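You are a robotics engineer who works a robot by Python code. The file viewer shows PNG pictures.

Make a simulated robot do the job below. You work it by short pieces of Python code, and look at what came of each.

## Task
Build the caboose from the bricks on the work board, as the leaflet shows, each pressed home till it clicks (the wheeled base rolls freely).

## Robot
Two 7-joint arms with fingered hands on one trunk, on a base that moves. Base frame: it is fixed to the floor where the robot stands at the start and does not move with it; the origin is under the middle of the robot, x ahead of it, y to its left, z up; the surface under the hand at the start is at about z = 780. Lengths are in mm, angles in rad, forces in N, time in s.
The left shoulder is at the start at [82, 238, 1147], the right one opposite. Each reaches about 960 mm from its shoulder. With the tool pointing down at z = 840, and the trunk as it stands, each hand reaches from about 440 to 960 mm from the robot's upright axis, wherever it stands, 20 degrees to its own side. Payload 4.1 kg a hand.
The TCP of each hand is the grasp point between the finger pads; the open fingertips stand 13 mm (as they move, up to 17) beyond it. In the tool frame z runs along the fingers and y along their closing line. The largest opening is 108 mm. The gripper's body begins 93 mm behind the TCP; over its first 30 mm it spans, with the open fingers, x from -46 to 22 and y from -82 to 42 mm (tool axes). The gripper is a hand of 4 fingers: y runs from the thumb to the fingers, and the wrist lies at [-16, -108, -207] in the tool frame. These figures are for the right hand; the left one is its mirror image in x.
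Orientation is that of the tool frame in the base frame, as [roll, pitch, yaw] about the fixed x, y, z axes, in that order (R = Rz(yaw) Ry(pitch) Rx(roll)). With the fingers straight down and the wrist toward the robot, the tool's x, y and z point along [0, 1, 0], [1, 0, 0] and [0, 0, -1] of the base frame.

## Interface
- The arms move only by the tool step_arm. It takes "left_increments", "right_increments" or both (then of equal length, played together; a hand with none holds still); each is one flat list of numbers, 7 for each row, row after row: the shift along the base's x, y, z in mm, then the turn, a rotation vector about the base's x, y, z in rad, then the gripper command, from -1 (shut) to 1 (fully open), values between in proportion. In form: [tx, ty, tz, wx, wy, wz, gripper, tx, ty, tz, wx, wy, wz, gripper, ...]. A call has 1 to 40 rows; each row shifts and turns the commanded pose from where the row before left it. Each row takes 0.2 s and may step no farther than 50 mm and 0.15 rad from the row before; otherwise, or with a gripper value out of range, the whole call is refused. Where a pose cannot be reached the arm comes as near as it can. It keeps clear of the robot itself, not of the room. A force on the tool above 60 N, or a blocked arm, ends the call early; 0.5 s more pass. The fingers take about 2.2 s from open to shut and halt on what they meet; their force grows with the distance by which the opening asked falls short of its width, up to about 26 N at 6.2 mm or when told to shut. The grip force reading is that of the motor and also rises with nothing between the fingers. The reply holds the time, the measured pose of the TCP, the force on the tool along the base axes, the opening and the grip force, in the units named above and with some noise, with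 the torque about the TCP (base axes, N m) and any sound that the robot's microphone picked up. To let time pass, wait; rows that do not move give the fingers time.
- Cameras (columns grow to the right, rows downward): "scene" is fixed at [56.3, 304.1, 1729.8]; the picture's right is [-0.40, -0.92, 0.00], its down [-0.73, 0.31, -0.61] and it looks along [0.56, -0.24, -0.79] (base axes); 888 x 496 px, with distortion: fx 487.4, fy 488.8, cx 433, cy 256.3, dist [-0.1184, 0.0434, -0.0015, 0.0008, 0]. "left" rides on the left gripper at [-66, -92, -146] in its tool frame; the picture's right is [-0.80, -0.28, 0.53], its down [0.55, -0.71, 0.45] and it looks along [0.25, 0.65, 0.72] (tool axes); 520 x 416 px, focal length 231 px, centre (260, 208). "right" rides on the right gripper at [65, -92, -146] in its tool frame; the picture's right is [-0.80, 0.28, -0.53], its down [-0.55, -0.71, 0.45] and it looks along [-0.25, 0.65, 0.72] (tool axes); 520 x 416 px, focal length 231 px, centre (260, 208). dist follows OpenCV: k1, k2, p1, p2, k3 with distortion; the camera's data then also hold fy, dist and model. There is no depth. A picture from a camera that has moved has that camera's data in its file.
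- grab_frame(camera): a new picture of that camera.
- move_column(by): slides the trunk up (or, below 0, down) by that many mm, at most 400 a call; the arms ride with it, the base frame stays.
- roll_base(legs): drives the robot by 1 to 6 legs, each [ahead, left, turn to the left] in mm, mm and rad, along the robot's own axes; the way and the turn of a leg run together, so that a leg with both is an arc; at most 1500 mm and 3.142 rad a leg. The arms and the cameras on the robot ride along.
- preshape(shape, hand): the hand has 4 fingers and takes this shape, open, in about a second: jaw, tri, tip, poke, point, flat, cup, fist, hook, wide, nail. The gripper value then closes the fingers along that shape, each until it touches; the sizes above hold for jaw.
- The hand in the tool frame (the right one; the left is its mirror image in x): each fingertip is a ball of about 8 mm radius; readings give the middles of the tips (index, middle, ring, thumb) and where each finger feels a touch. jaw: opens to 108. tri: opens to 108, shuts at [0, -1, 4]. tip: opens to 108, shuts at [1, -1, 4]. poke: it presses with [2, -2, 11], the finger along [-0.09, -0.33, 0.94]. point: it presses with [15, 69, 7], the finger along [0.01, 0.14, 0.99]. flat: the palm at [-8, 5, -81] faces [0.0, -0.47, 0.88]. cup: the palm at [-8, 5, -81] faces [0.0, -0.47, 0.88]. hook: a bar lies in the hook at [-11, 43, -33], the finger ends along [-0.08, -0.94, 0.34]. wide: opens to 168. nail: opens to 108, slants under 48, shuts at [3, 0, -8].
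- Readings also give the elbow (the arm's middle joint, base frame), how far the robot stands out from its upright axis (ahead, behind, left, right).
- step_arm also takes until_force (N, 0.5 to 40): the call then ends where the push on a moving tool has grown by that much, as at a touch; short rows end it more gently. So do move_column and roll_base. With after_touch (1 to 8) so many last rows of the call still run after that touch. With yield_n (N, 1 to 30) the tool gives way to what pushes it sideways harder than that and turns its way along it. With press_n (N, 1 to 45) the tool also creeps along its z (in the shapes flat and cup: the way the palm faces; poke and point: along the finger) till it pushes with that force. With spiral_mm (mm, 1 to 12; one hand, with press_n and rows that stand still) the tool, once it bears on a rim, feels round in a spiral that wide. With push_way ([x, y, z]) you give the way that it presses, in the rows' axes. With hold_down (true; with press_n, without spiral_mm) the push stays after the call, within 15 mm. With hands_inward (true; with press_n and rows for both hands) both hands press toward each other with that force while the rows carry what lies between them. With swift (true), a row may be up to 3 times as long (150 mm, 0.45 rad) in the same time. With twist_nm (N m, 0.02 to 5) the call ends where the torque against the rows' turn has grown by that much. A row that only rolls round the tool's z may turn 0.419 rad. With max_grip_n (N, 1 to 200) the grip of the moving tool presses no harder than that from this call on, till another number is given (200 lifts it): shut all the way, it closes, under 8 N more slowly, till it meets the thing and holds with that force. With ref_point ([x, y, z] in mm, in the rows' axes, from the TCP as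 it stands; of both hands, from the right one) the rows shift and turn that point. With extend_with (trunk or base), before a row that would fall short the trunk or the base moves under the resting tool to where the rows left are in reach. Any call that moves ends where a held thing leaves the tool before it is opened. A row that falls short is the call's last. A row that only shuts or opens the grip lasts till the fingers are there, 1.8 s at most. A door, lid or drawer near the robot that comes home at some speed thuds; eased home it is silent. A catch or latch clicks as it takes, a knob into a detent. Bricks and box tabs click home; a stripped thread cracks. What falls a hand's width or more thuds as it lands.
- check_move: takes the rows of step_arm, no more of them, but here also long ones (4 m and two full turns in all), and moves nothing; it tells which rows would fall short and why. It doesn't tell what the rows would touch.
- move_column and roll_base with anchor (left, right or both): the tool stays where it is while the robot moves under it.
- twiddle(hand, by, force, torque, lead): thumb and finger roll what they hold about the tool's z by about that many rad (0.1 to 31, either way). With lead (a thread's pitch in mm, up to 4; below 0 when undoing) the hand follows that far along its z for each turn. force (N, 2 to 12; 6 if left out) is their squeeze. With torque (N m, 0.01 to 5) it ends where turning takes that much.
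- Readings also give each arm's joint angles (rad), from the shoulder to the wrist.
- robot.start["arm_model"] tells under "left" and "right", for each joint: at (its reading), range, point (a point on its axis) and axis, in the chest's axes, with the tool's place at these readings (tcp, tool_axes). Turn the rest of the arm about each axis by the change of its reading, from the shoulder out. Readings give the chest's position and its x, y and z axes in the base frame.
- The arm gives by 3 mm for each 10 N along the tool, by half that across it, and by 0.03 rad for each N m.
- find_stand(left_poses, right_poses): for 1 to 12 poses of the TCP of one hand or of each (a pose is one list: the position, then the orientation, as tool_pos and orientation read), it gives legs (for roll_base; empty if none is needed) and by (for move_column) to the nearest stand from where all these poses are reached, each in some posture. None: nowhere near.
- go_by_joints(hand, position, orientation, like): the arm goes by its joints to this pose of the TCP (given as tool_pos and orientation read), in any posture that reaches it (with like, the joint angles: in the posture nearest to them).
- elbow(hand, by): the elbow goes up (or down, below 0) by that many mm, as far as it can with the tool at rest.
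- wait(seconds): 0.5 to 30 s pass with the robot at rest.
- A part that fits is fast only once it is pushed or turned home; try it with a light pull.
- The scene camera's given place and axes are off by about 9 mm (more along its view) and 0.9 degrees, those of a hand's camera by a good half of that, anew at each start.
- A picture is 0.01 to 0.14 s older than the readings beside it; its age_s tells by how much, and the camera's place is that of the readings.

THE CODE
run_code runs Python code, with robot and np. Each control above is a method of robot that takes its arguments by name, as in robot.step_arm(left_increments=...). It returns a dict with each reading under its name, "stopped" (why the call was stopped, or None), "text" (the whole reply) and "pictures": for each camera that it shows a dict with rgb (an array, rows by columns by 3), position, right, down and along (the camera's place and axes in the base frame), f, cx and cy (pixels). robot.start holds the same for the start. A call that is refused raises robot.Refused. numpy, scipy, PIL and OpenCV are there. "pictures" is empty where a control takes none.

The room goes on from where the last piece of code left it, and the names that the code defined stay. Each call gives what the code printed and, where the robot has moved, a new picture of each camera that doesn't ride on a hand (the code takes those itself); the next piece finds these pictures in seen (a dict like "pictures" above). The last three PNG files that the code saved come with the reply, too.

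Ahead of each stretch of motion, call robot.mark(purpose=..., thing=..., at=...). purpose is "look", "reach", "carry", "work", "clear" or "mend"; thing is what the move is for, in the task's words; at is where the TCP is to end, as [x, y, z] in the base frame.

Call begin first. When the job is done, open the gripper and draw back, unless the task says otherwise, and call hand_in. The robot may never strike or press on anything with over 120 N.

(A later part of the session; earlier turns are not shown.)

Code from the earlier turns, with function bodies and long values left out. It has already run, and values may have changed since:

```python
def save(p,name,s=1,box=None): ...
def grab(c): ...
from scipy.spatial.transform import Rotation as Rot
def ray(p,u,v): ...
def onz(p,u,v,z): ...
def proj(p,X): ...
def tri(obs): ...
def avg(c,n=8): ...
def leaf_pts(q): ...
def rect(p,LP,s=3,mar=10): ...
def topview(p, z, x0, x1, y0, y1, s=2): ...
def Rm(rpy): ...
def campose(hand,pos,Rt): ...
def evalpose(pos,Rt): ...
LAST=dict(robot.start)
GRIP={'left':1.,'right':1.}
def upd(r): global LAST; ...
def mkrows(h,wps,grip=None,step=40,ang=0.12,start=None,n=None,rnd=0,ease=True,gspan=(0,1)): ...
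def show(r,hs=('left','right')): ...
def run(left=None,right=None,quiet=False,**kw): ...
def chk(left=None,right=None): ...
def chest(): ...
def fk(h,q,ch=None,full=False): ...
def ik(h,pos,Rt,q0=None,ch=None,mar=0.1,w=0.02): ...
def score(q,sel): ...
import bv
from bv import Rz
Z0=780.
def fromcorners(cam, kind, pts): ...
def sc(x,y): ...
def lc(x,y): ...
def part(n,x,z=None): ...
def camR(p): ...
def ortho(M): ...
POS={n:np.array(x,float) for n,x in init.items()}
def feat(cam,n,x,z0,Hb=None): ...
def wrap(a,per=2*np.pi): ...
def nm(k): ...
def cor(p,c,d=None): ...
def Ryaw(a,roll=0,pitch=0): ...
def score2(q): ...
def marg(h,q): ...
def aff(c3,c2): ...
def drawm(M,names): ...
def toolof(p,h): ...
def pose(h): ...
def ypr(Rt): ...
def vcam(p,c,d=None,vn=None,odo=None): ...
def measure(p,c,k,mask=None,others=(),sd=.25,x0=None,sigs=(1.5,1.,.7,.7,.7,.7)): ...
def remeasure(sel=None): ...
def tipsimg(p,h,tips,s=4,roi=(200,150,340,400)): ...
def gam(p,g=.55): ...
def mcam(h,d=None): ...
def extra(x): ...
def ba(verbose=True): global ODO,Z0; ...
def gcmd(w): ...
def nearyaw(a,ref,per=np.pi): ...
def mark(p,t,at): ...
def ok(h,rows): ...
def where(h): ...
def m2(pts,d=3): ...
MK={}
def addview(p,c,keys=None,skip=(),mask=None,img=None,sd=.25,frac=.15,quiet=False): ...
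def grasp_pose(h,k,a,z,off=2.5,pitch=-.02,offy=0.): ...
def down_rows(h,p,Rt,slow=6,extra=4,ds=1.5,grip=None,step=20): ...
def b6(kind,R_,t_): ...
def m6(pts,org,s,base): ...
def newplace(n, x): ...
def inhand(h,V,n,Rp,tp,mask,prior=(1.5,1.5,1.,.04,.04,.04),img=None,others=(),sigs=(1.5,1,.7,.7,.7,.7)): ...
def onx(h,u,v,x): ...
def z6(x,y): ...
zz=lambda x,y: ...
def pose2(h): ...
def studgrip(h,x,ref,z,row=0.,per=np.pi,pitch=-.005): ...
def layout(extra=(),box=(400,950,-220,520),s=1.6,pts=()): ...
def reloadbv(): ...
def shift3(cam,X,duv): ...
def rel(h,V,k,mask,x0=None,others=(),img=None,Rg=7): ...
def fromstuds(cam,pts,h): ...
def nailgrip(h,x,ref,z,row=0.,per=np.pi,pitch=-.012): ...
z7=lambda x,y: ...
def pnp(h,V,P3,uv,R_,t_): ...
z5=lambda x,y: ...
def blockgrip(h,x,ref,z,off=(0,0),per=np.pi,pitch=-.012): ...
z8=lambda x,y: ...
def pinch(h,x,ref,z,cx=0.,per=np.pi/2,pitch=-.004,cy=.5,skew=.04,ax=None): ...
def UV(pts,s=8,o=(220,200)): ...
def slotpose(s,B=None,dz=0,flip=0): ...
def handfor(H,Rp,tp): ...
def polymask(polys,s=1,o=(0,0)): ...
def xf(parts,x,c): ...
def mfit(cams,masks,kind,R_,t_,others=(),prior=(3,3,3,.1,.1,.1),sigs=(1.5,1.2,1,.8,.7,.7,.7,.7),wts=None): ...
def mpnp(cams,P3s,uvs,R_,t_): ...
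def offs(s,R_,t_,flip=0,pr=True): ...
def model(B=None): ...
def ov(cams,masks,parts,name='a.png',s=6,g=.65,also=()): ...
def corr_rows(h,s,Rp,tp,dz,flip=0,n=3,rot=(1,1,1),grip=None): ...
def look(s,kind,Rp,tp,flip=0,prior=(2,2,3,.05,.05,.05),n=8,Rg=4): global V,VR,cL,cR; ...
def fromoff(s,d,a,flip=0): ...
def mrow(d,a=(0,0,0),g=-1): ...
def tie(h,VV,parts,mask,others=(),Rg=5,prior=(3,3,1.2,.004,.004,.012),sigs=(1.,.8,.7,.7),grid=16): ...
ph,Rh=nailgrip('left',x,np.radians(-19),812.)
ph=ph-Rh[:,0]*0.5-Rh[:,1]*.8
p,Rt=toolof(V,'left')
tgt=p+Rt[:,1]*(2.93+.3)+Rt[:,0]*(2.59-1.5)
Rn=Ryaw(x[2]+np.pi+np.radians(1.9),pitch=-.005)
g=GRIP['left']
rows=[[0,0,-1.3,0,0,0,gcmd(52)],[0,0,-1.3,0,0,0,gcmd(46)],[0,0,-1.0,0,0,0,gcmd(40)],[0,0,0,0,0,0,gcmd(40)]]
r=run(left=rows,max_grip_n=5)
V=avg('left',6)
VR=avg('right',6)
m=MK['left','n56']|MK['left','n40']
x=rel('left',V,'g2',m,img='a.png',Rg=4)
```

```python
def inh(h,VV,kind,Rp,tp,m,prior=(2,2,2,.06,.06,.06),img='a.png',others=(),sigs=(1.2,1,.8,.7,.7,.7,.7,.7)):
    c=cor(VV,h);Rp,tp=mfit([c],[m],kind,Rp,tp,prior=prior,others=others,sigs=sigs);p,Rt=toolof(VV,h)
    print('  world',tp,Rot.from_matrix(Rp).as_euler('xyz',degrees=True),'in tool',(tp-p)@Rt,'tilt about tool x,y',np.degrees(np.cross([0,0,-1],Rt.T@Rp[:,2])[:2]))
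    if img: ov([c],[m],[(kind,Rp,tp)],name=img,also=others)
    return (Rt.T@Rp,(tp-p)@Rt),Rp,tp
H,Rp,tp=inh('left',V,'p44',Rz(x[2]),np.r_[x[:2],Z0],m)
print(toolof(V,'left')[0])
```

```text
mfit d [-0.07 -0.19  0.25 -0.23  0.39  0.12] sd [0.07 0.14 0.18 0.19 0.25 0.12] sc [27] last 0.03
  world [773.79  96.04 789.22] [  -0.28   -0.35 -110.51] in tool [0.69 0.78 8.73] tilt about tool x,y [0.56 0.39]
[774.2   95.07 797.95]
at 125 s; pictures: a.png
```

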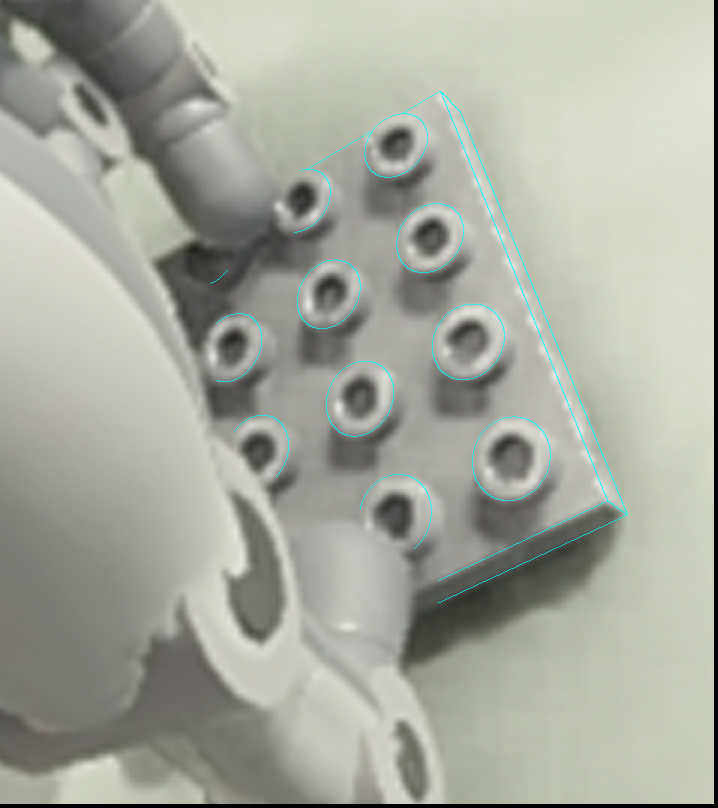

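```python
mark('carry','grey 4x4 plate',[677,30,832])
r=run(left=[[0,0,5,0,0,0,gcmd(40)],[0,0,7,0,0,0,gcmd(40)],[0,0,6,0,0,0,gcmd(40)]]);print(r['left_fingertips'],r.get('left_touch'))
V=avg('left',6);VR=avg('right',6);p,Rt=toolof(V,'left')
m=MK['left','n40']
H2,Rp,tp=inh('left',V,'p44',Rt@H[0],p+Rt@H[1],m)
save(gam(VR,.6),'r.png',10,(50,30,160,110))
```

```text
t 126.7 stopped: stopped in row 3 (left hand): the held thing left the tool; the commanded pose is now the measured one
  left pos [774.3, 94.3, 813.9] ori [3.135, 0.002, 2.84] F [0.9, 0.3, -0.1] T [-0.03, 0.0, 0.01] w 39.9 gf 0.0
   left joints allow a turn about the tool's z of : [2.094, -1.047]
   stopped in row 3 (left hand) : the held thing left the tool; the commanded pose is now the measured one
[[-1.4, 28.4, -6.8], [10.1, -4.3, -51.3], [27.1, -6.6, -59.7], [1.1, -27.9, -9.1]] None
  mfit d [ 0.18 -0.41  1.45  0.31  0.63  1.58] sd [0.1  0.29 0.39 0.47 0.55 0.24] sc [33] last 0.24
  world [773.66  94.02 806.06] [  -1.11   -0.26 -108.99] in tool [0.39 0.44 7.27] tilt about tool x,y [0.47 1.08]
at 127 s; pictures: scene, a.png, r.png
```

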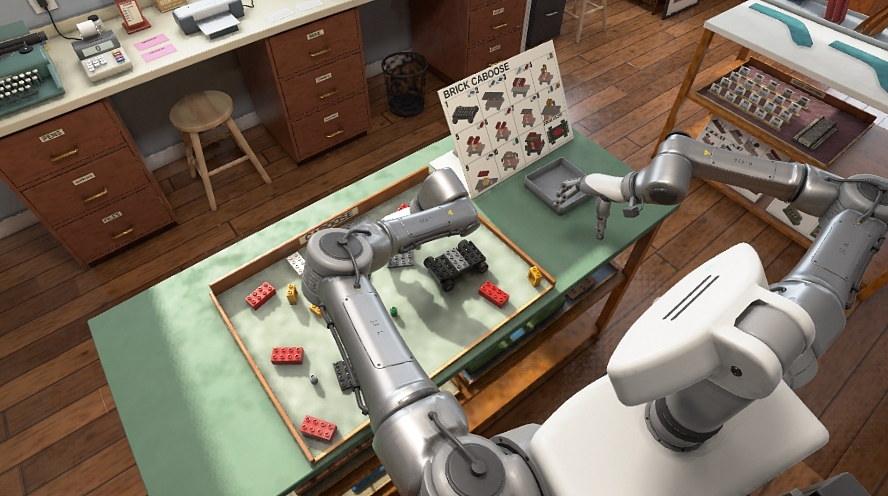

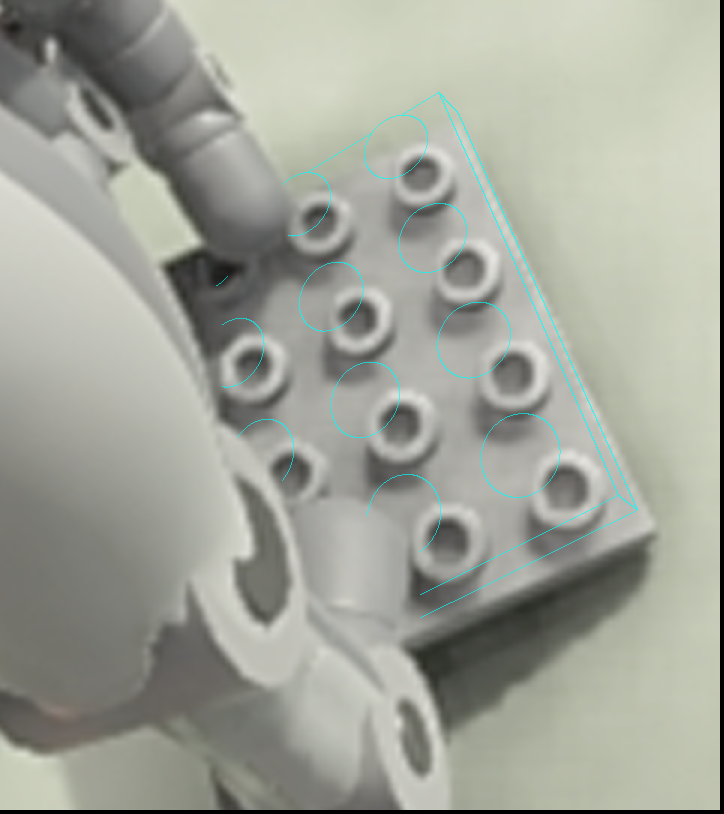

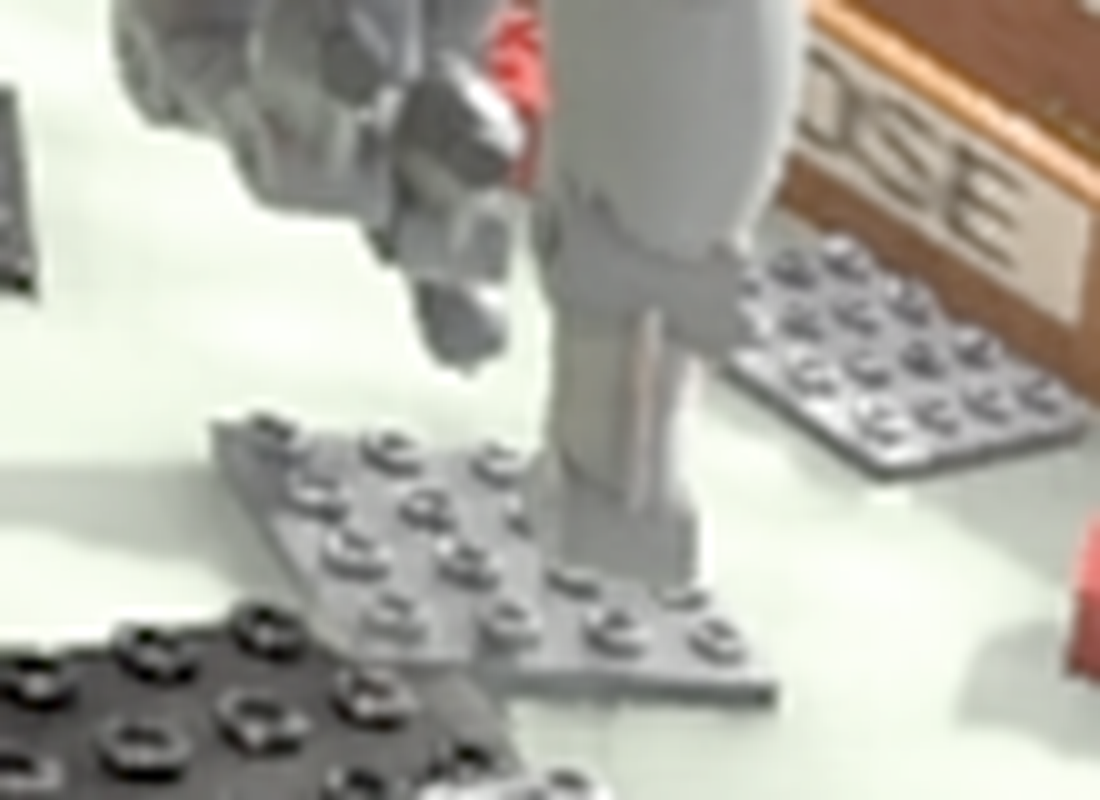

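```python
V=avg('left',24);VR=avg('right',24)
x=rel('left',V,'g2',MK['left','n40'],Rg=6);POS['g2']=x
a=tipsimg(gam(V,.8),'left',LAST['left_fingertips'],s=12,roi=(225,200,305,320))
save(a,'a.png')
b=tipsimg(gam(VR,.7),'right',LAST['right_fingertips'],s=12,roi=(250,170,320,235))
c=tipsimg(gam(VR,.7),'right',LAST['right_fingertips'],s=12,roi=(210,320,280,385))
save(bv.tile([b,c],1800),'b.png')
save(gam(VR,.8),'r.png',24,(78,45,128,95))
```

```text
g2 [769.58  91.91] -107.1 coarse [-2.  3.] 0.34/0.19 sc 30 in tool [ 3.67 -2.79 24.26]
at 127 s; pictures: a.png, b.png, r.png
```

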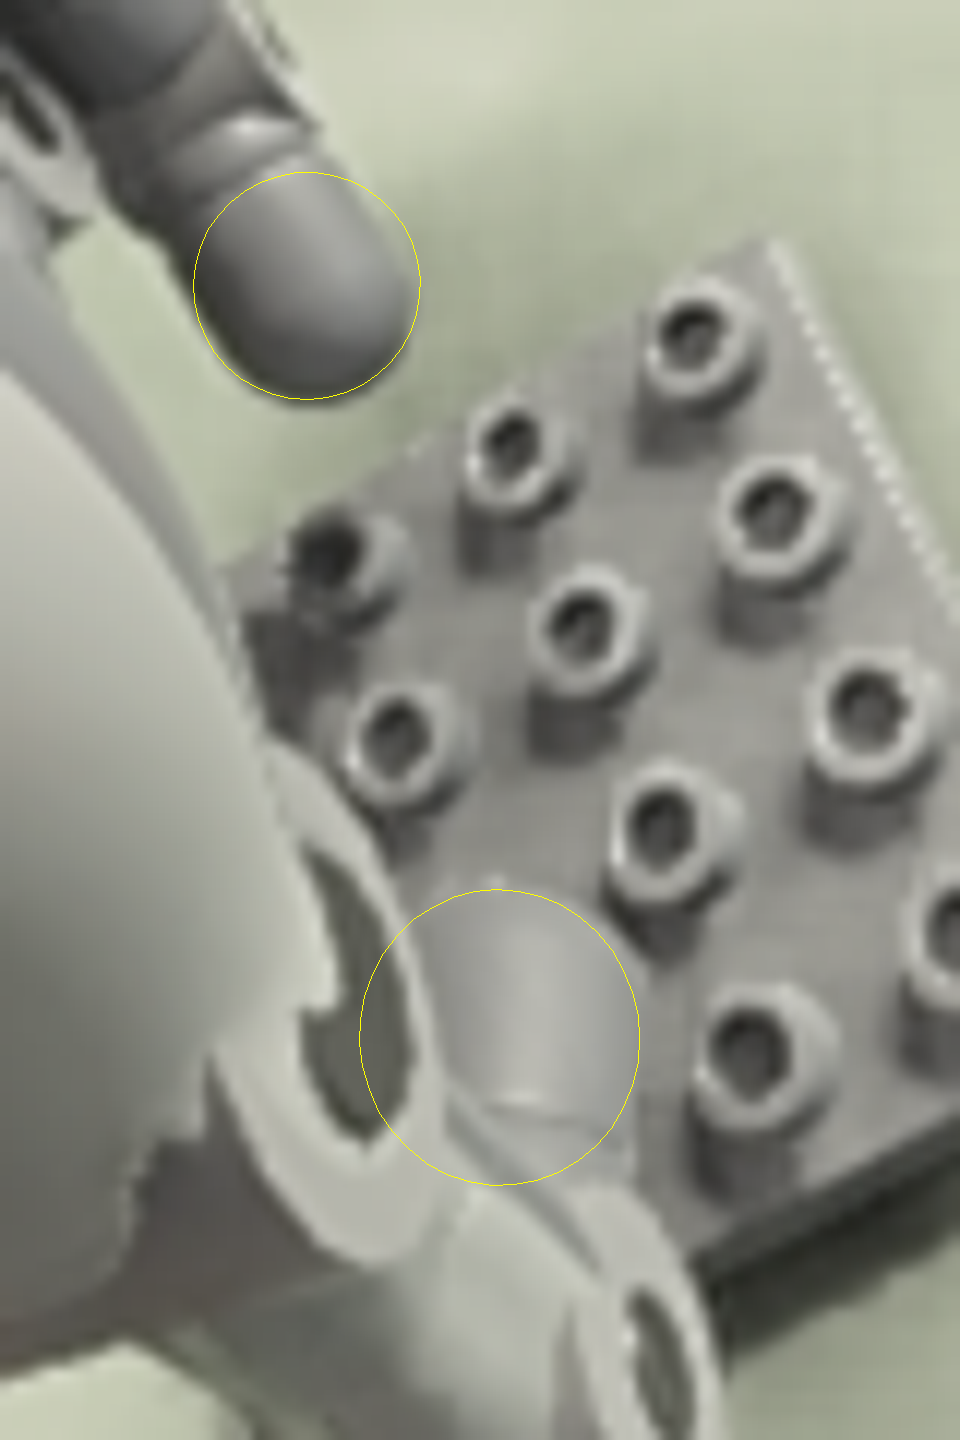

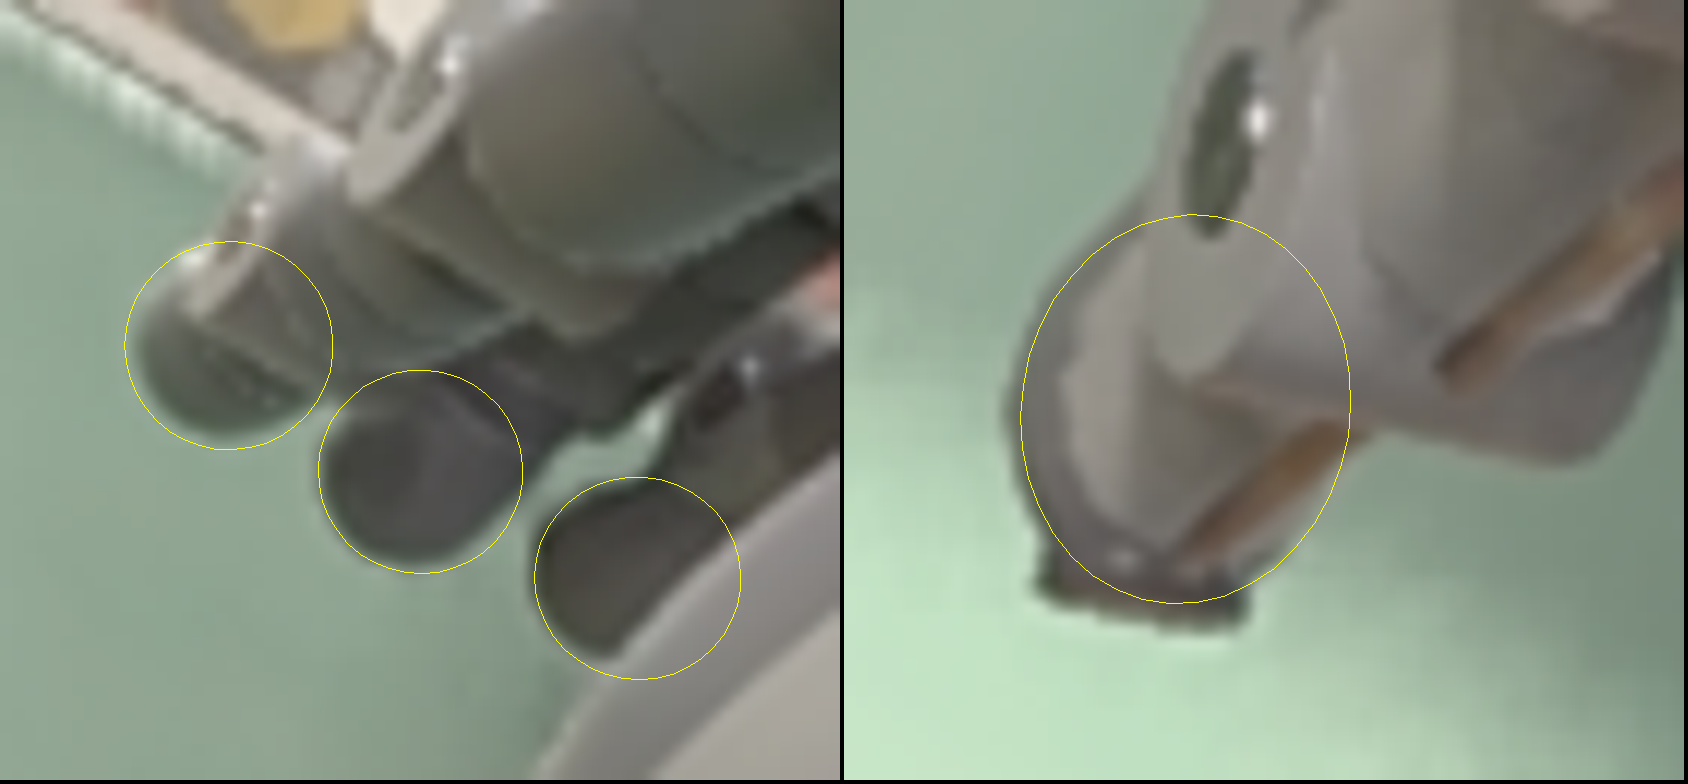

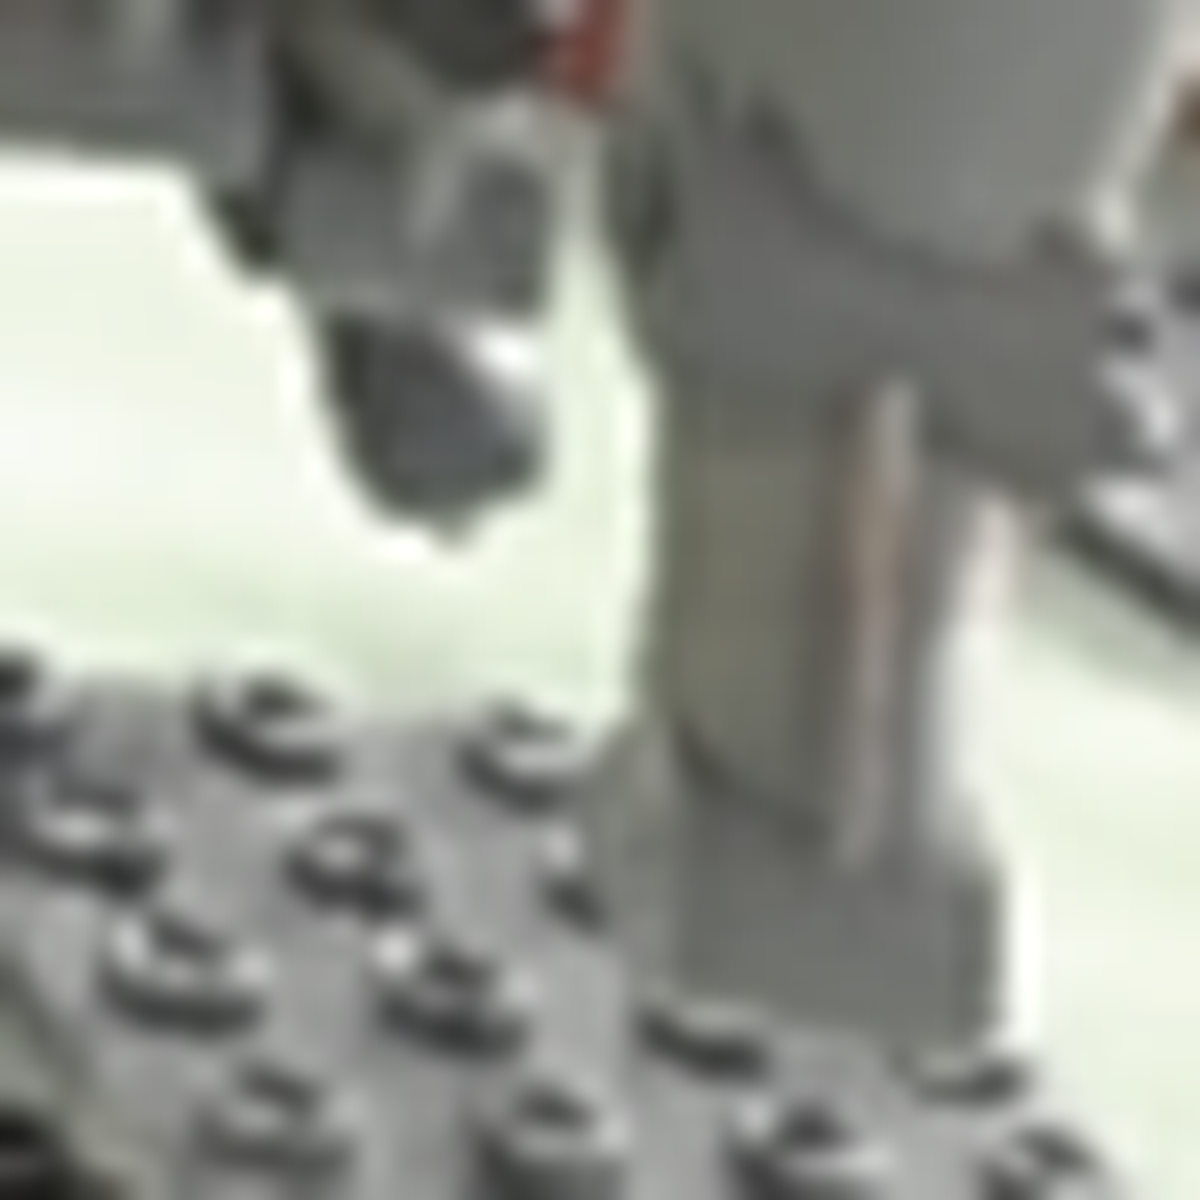

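```python
def toolray(h,VV,u,v,xt):
    c=cor(VV,h);p,Rt=toolof(VV,h);d=(u-c['cx'])/c['f']*c['right']+(v-c['cy'])/c['f']*c['down']+c['along']
    o=(c['position']-p)@Rt;d=d@Rt;return o+d*(xt-o[0])/d[0]
for nm_,(u,v),xs in (('index DIP',(270,45),(-8,-9,-10,-11)),('thumb IP',(660,1360),(-7,-9,-11,-13))):
    uu=UV([(u,v)],12,(225,200))[0]
    for xt in xs: print(nm_,toolray('left',V,*uu,xt))
print(LAST['left_fingertips'])
# right thumb nail corners
for (u,v) in ((1035-844,598),(1245-844,628)):
    uu=UV([(u,v)],12,(210,320))[0]
    for xt in (0,-2,-10,-12,-14): print('nail corner',toolray('right',VR,*uu,xt))
for (u,v) in ((1220-844,140),):
    uu=UV([(u,v)],12,(210,320))[0]
    for xt in (0,2,4): print('IP',toolray('right',VR,*uu,xt))
print(LAST['right_fingertips'])
```

```text
index DIP [ -8.    42.37 -14.5 ]
index DIP [ -9.    39.96 -16.93]
index DIP [-10.    37.56 -19.37]
index DIP [-11.    35.15 -21.81]
thumb IP [ -7.   -51.27 -20.54]
thumb IP [ -9.   -52.68 -25.11]
thumb IP [-11.   -54.09 -29.69]
thumb IP [-13.   -55.5  -34.26]
[[-1.4, 28.4, -6.8], [10.1, -4.3, -51.3], [27.1, -6.6, -59.7], [1.1, -27.9, -9.1]]
nail corner [  0.  -71.3  -2.5]
nail corner [ -2.   -70.82   1.88]
nail corner [-10.   -68.89  19.39]
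nail corner [-12.   -68.41  23.76]
nail corner [-14.   -67.93  28.14]
nail corner [  0.   -71.51 -22.17]
nail corner [ -2.   -71.03 -18.42]
nail corner [-10.   -69.14  -3.42]
nail corner [-12.   -68.66   0.32]
nail corner [-14.   -68.19   4.07]
IP [  0.   -52.19  -6.2 ]
IP [  2.   -53.28 -10.46]
IP [  4.   -54.37 -14.72]
[[9.5, 61.4, 4.8], [-9.2, 62.2, 4.7], [-27.8, 61.8, 0.0], [-6.6, -61.1, 2.4]]
at 127 s; pictures: none, as the robot has not moved
```

```python
mark('mend','grey 4x4 plate',[770,92,795])
def down_to(h,VV,x,at,z,Rn,grip,n=3):
    """bring the piece's centre to tool xy 'at' (sideways first), TCP to height z"""
    p,Rt=toolof(VV,h);tgt=np.r_[x[:2],z]-Rn@np.array([at[0],at[1],0]);tgt[2]=z
    rows=mkrows(h,[(tgt,Rn)],n=n,start=(p,Rt),grip=grip,gspan=(0,.3))
    w=np.zeros(n);w[:n-1]=np.linspace(1.3,.7,n-1);w/=w.sum();tot=rows.sum(0)
    for j in(0,1,3,4,5): rows[:,j]=tot[j]*w
    return rows
Rn=Ryaw(nearyaw(x[2],np.radians(72),np.pi/2)+np.radians(2.8),pitch=-.005);print(ypr(Rn))
rows=down_to('left',V,x,(.4,0),801.,Rn,gcmd(58),n=4);print(rows)
r=run(left=rows)
g=GRIP['left']
r=run(left=[[0,0,0,0,0,0,g]]*4,press_n=3);print(r['left_fingertips'],r.get('left_touch'))
V=avg('left',6);x=rel('left',V,'g2',MK['left','n56'],img='a.png',Rg=4)
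```

```text
[75.71  0.   -0.29]
[[-1.7  -0.68 -2.25  0.   -0.    0.02  0.03]
 [-1.31 -0.52 -4.08  0.   -0.    0.02  0.08]
 [-0.92 -0.37 -4.08  0.   -0.    0.01  0.08]
 [-0.   -0.   -1.84  0.   -0.    0.    0.08]]
t 128.0 stopped: None
  left pos [771.8, 93.5, 801.5] ori [3.138, 0.007, 2.893] F [-0.5, -0.8, 1.1] T [-0.03, 0.03, 0.0] w 58.2 gf 0.1
   left joints allow a turn about the tool's z of : [2.443, -0.873]
t 129.2 stopped: None
  left pos [769.9, 92.3, 800.2] ori [3.138, 0.007, 2.893] F [0.1, -0.5, 1.7] T [-0.05, -0.01, 0.0] w 58.9 gf 0.0
   left_mean force : [0.14, -0.5, 1.83]
   right_mean force : [-0.18, -0.06, -0.27]
   left joints allow a turn about the tool's z of : [2.443, -0.873]
[[0.4, 37.4, -1.9], [10.1, -4.3, -51.3], [27.1, -6.6, -59.7], [3.1, -37.6, -3.6]] None
   g2 [770.85  92.03] -106.7 coarse [ 1. -1.] 0.59/0.28 sc 29 in tool [ 0.52 -1.06 11.35]
at 129 s; pictures: scene, a.png
```

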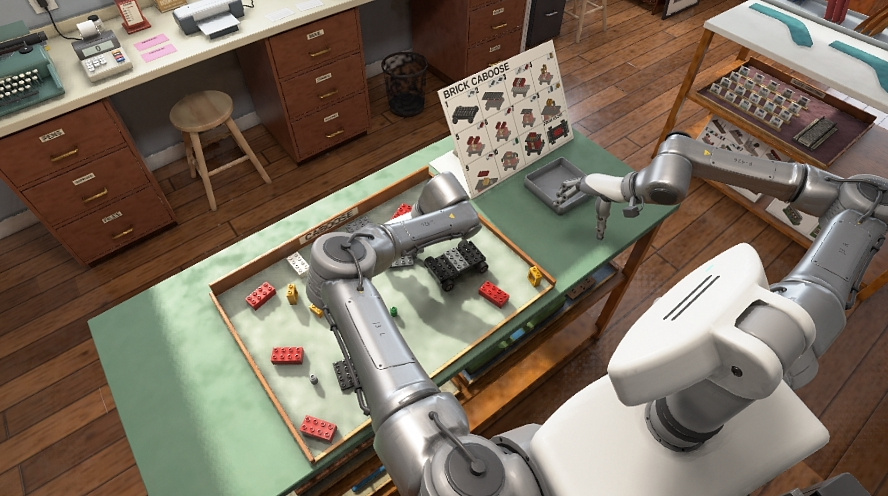

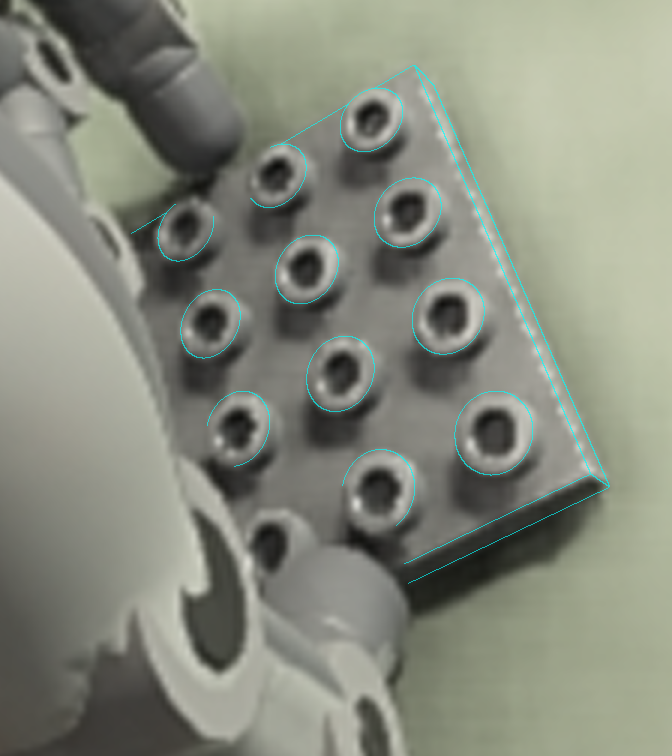

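```python
rows=[[0,0,-2.5,0,0,0,gcmd(58)],[0,0,-1.5,0,0,0,gcmd(58)],[0,0,-1.6,0,0,0,gcmd(54.5)],[0,0,-1.6,0,0,0,gcmd(51)],[0,0,-.8,0,0,0,gcmd(47.5)],[0,0,0,0,0,0,gcmd(44)]]
r=run(left=rows,max_grip_n=4);print(r['left_fingertips'],r.get('left_touch'))
V=avg('left',6);m=MK['left','n56']|MK['left','n40']
H,Rp,tp=inh('left',V,'p44',Rz(x[2]),np.r_[x[:2],Z0],m)
r2=robot.grab_frame(camera='left');print({k:v for k,v in r2.items() if k not in('pictures',)})
```

```text
t 130.9 stopped: None
  left pos [772.5, 92.6, 796.9] ori [3.135, 0.01, 2.892] F [-1.2, -0.1, 13.1] T [0.04, -0.1, -0.01] w 53.3 gf 4.0
   left joints allow a turn about the tool's z of : [2.443, -0.873]
[[-0.1, 32.7, -4.9], [10.4, -2.8, -59.3], [27.5, -6.6, -67.1], [1.4, -34.7, -7.4]] None
  mfit d [-0.78  1.09  0.31 -0.05  0.6   0.39] sd [0.07 0.15 0.19 0.21 0.24 0.13] sc [26] last 0.09
  world [770.06  93.13 789.29] [  -0.56   -0.22 -106.31] in tool [0.55 0.41 7.16] tilt about tool x,y [0.71 0.98]
{'stopped': None, 'text': 'taken', 'taken': ''}
at 131 s; pictures: scene, a.png
```

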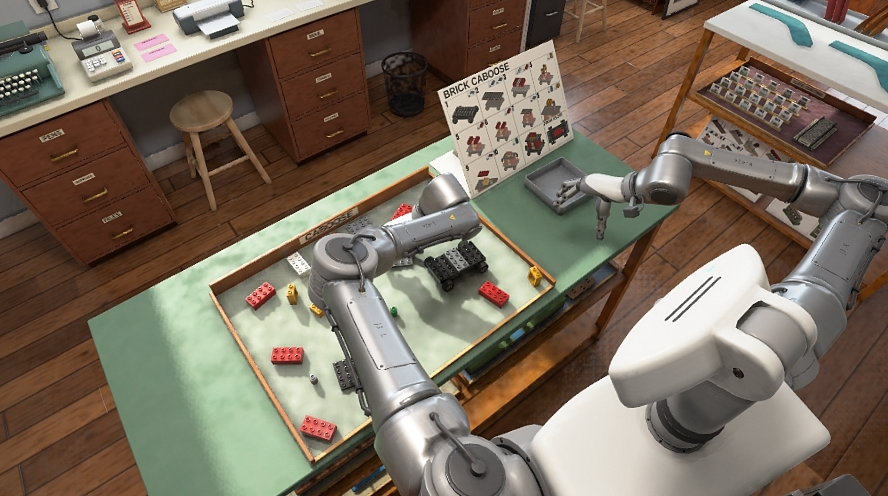

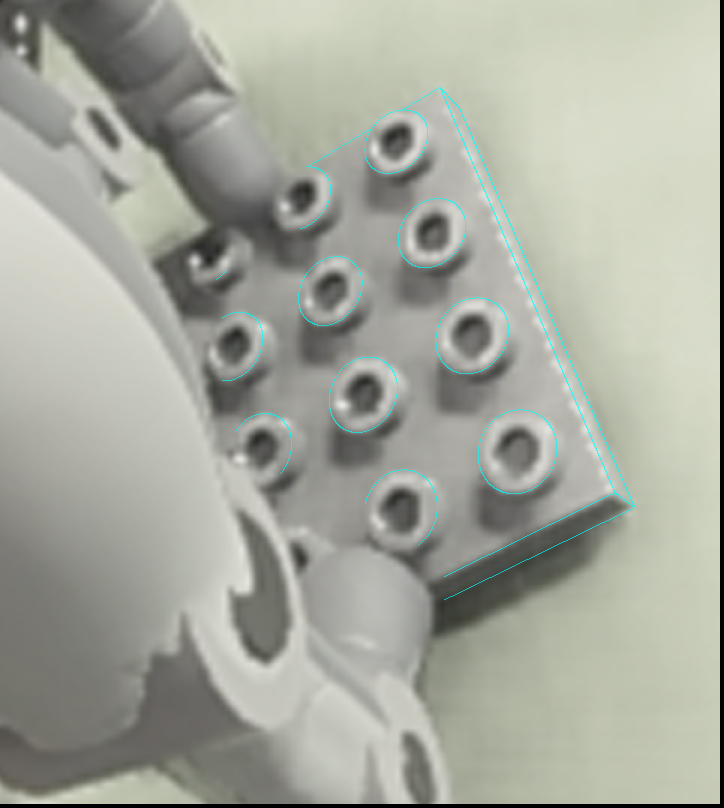

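```python
mark('carry','grey 4x4 plate',[677,30,832])
g=gcmd(44)
r=run(left=[[0,0,2,0,0,0,g],[0,0,2,0,0,0,g],[0,0,3,0,0,0,g],[0,0,6,0,0,0,g],[0,0,6,0,0,0,g]]);print(r['left_fingertips'],r.get('left_touch'))
V=avg('left',6);VR=avg('right',6);p,Rt=toolof(V,'left')
H2,Rp,tp=inh('left',V,'p44',Rt@H[0],p+Rt@(H[1]+[0,0,-1]),m)
save(gam(VR,.6),'r.png',10,(50,30,160,110))
```

```text
t 132.5 stopped: stopped in row 5 (left hand): the held thing left the tool; the commanded pose is now the measured one
  left pos [771.0, 93.5, 806.9] ori [3.135, 0.008, 2.893] F [-0.4, 0.5, -0.2] T [-0.04, -0.01, 0.01] w 44.1 gf 0.1
   left joints allow a turn about the tool's z of : [2.443, -1.047]
   stopped in row 5 (left hand) : the held thing left the tool; the commanded pose is now the measured one
[[-0.4, 29.0, -7.8], [10.3, -4.0, -50.1], [27.4, -7.3, -60.0], [0.7, -31.5, -8.8]] None
  mfit d [-0.37  0.82 -2.46  1.06 -3.12 -0.44] sd [0.16 0.37 0.48 0.57 0.7  0.29] sc [37] last 0.47
  world [770.03  94.29 797.95] [   2.12    1.51 -106.72] in tool [1.12 1.1  8.63] tilt about tool x,y [-1.08 -1.78]
at 133 s; pictures: scene, a.png, r.png
```

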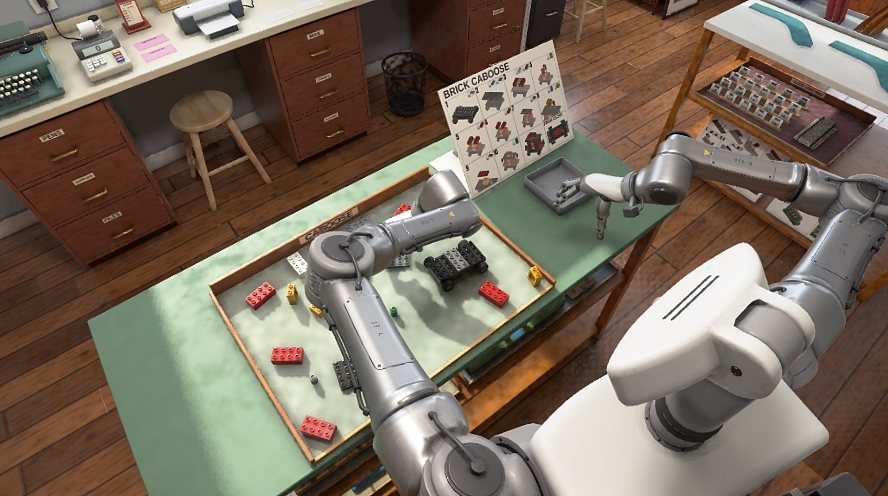

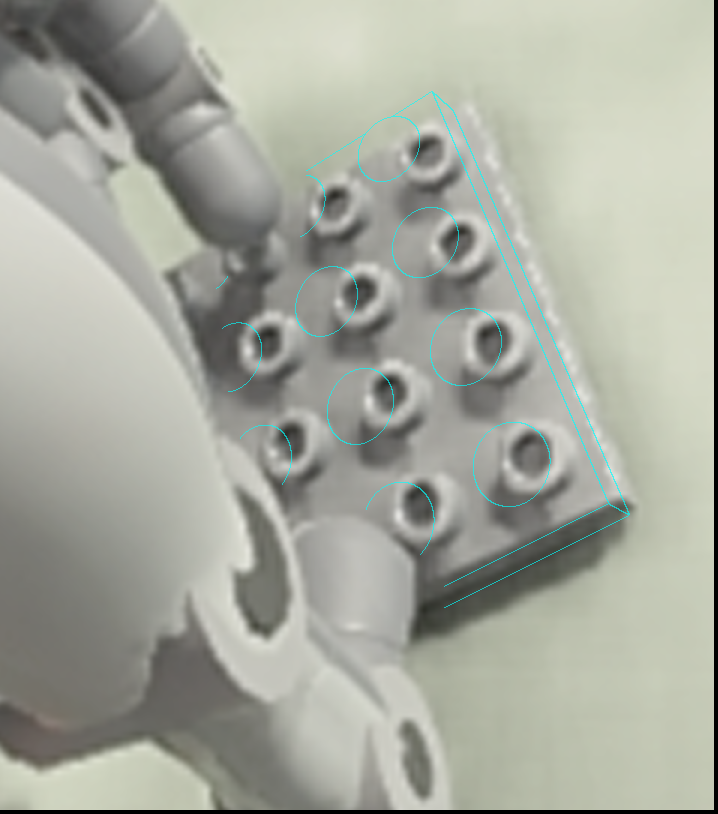

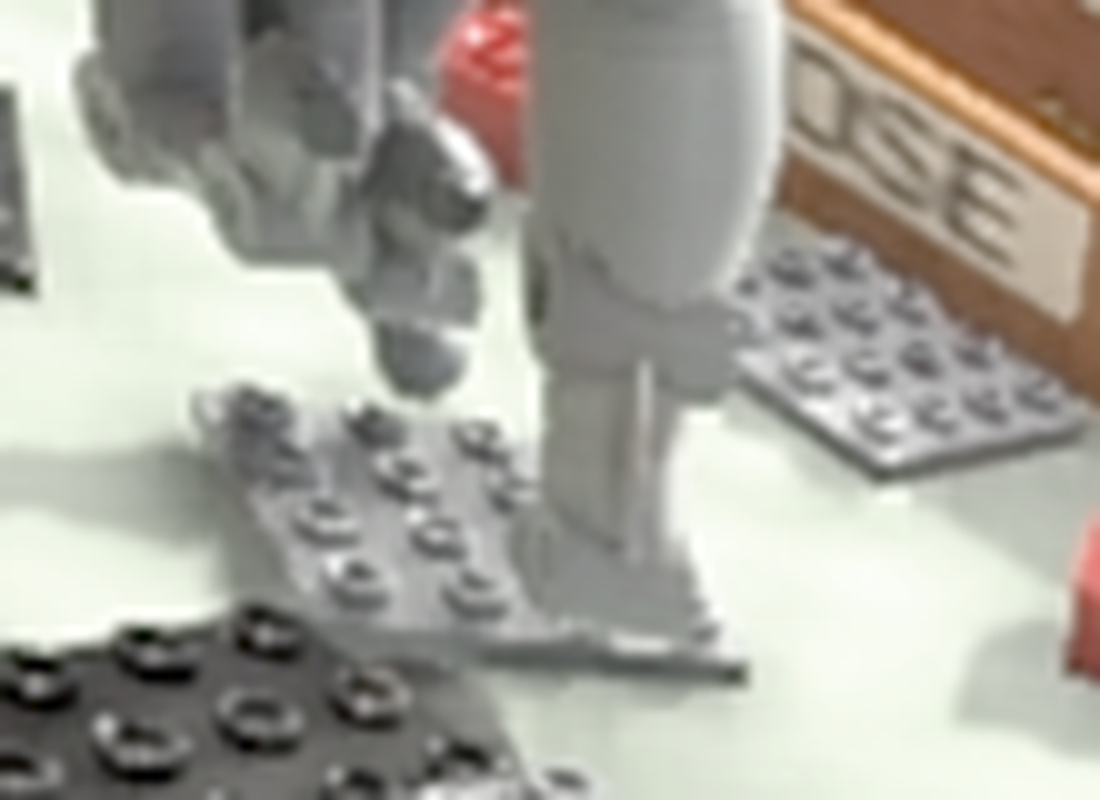

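```python
V=avg('left',12);VR=avg('right',12)
x=rel('left',V,'g2',MK['left','n40'],x0=x,Rg=7)
H2,Rp,tp=inh('left',V,'p44',Rz(x[2]),np.r_[x[:2],Z0],MK['left','n40'],prior=(3,3,4,.1,.1,.1))
save(gam(VR,.6),'r.png',10,(50,30,160,110))
```

```text
g2 [771.98  98.61] -108.9 coarse [-3. -6.] 0.30/0.16 sc 29 in tool [ 0.35  5.72 17.63]
  mfit d [-0.05 -0.07  0.06 -0.23  0.31  0.07] sd [0.07 0.15 0.2  0.22 0.26 0.12] sc [28] last 0.03
  world [771.93  98.54 789.04] [  -0.22   -0.32 -108.8 ] in tool [ 0.38  5.64 17.57] tilt about tool x,y [0.63 0.65]
at 133 s; pictures: a.png, r.png
```

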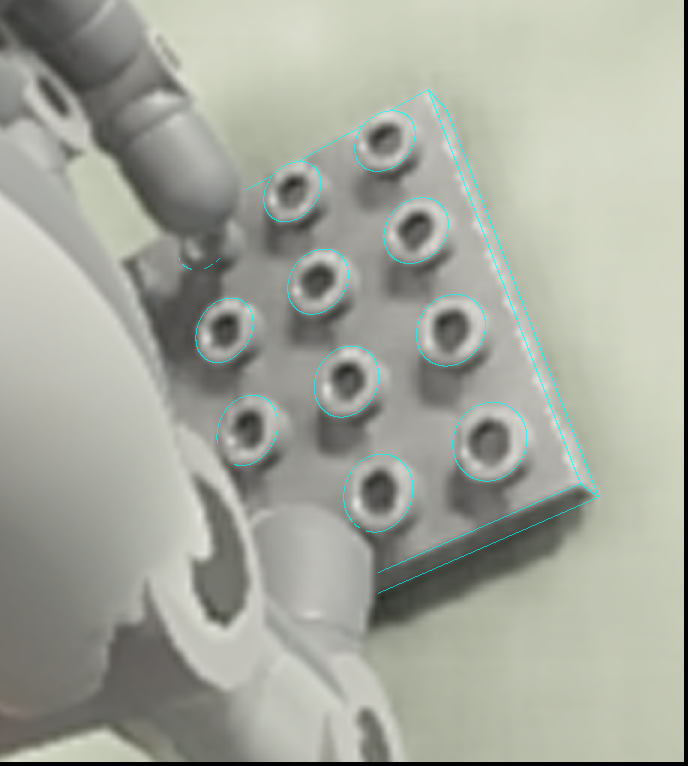

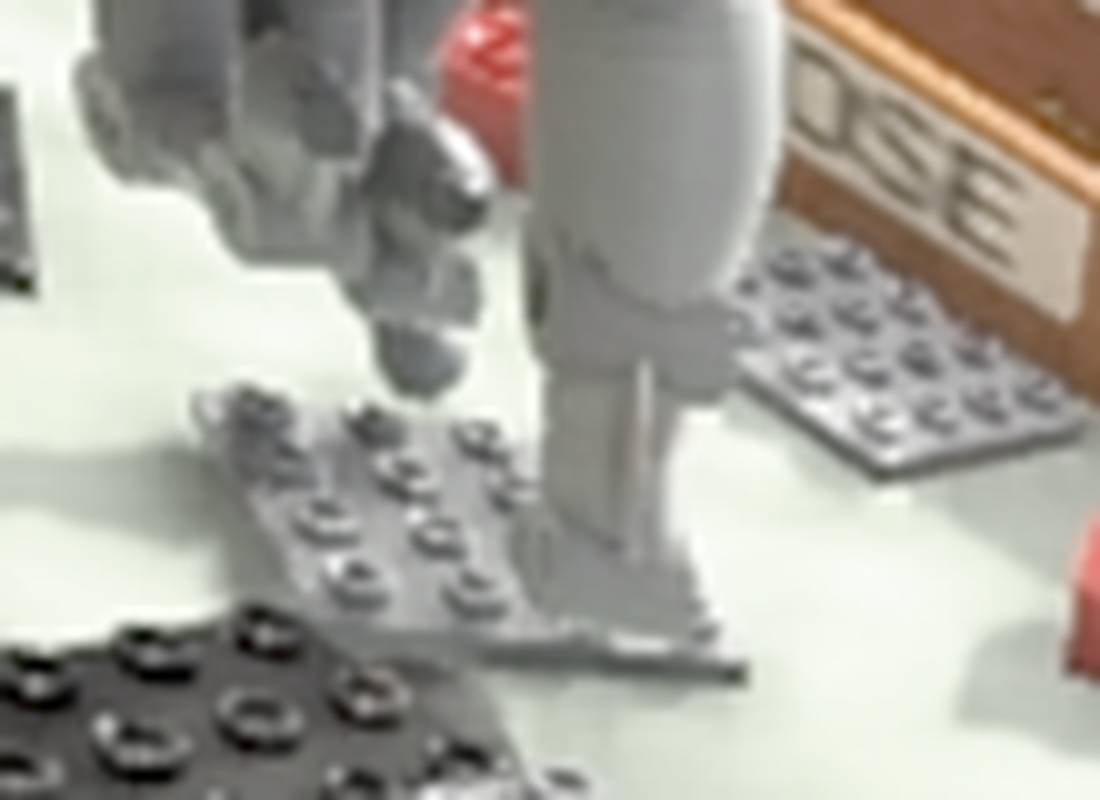

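```python
POS['g2']=x
yawh=nearyaw(x[2]+np.pi/4,np.radians(26),np.pi/2)+np.radians(2.3)
Rh=Ryaw(yawh,pitch=0);ph=np.r_[x[:2],822]-Rh@np.array([2,3.5,0]);print(ph,ypr(Rh))
mark('mend','grey 4x4 plate',[ph[0],ph[1],803])
p,Rt=pose('left')
rows=mkrows('left',[(p+[0,0,10],Rt),(ph,Rh)],step=30,ang=.14,start=(p,Rt),grip=gcmd(90),gspan=(.2,1))
print(len(rows))
if ok('left',rows):
    r=run(left=rows)
    r=upd(robot.preshape(shape='tri',hand='left'));GRIP['left']=1.;show(r,['left']);print(r['left_fingertips'])
V=avg('left',8);x=rel('left',V,'g2',MK['left',80],img='a.png',Rg=5);save(V,'l.png',2)
```

```text
[769.85  95.19 822.  ] [28.43  0.    0.  ]
8
t 134.6 stopped: None
  left pos [768.7, 95.0, 821.6] ori [-3.137, -0.002, 2.068] F [-0.3, -0.7, -0.4] T [0.02, -0.03, -0.03] w 87.5 gf 0.2
   left joints allow a turn about the tool's z of : [1.571, -1.745]
t 135.5 stopped: None
  left pos [768.7, 95.0, 821.6] ori [-3.136, 0.001, 2.07] F [1.0, 0.1, 0.0] T [0.01, 0.03, -0.01] w 104.2 gf 0.0
[[-9.5, 59.7, 5.2], [10.7, 55.4, 3.6], [26.8, -8.1, -59.8], [6.5, -60.1, 1.9]]
   g2 [772.21  98.23] -108.9 coarse [0. 0.] 0.49/0.24 sc 28 in tool [ 1.17  3.18 31.47]
at 136 s; pictures: scene, a.png, l.png
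```

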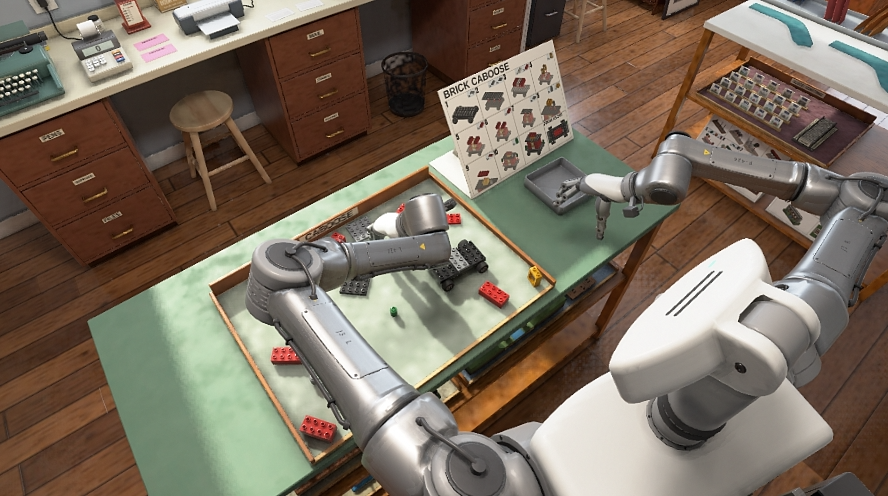

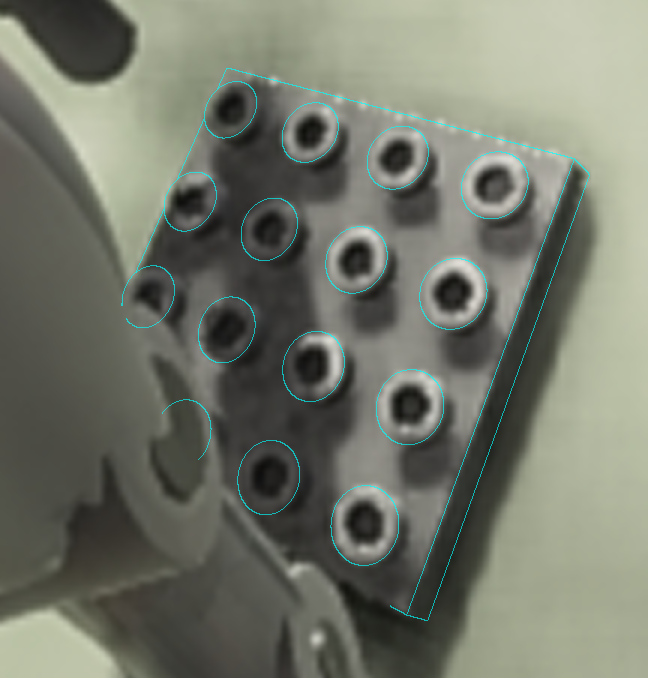

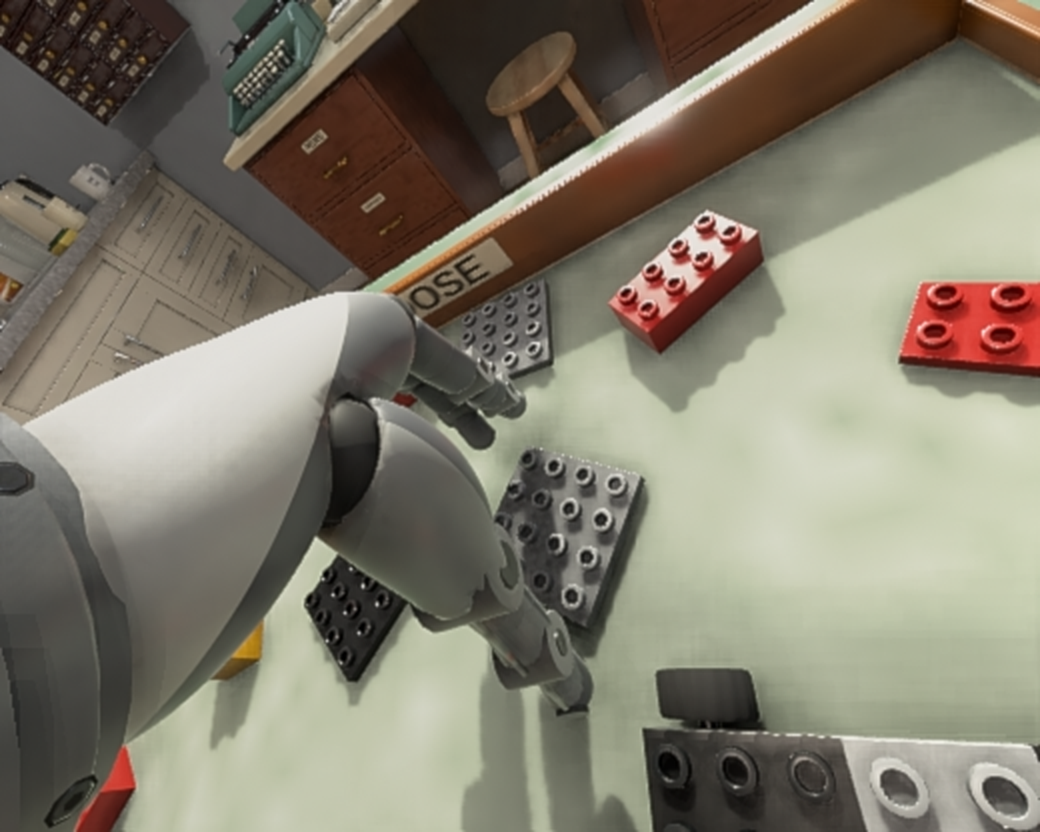

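```python
POS['g2']=x
Rn=Ryaw(nearyaw(x[2]+np.pi/4,np.radians(26),np.pi/2)+np.radians(3.1));print(ypr(Rn))
rows=down_to('left',V,x,(2.8,3.7),805.,Rn,gcmd(90),n=4)
r=run(left=rows);print(r['left_fingertips'])
g=GRIP['left']
r=run(left=[[0,0,0,0,0,0,g]]*4,press_n=3);print(r['left_fingertips'],r.get('left_touch'))
V=avg('left',6);x=rel('left',V,'g2',MK['left',80],img='a.png',Rg=4)
```

```text
[29.15  0.    0.  ]
t 136.8 stopped: None
  left pos [769.3, 94.3, 808.6] ori [3.134, -0.001, 2.08] F [-0.4, 0.1, 1.4] T [0.0, -0.01, -0.01] w 89.5 gf 0.1
   left joints allow a turn about the tool's z of : [1.571, -1.745]
[[-9.1, 54.7, 4.2], [10.1, 52.2, 4.1], [26.8, -8.1, -59.8], [5.7, -52.6, 2.0]]
t 137.9 stopped: None
  left pos [770.9, 94.4, 803.9] ori [3.131, 0.0, 2.079] F [0.3, -0.6, 2.9] T [0.07, -0.06, 0.0] w 91.0 gf 0.1
   left_mean force : [-0.11, 0.1, 1.03]
   left_touch : [None, [8.9, 54.9, 13.9], None, None]
   right_mean force : [0.17, -0.08, 0.15]
   left joints allow a turn about the tool's z of : [1.571, -1.745]
[[-8.7, 53.7, 3.3], [9.0, 54.5, 3.2], [26.8, -8.1, -59.8], [6.0, -53.4, 3.1]] [None, [8.9, 54.9, 13.9], None, None]
   g2 [771.69  99.17] -109.1 coarse [-1.  1.] 0.58/0.29 sc 26 in tool [ 3.19  4.75 14.95]
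at 138 s; pictures: scene, a.png
```

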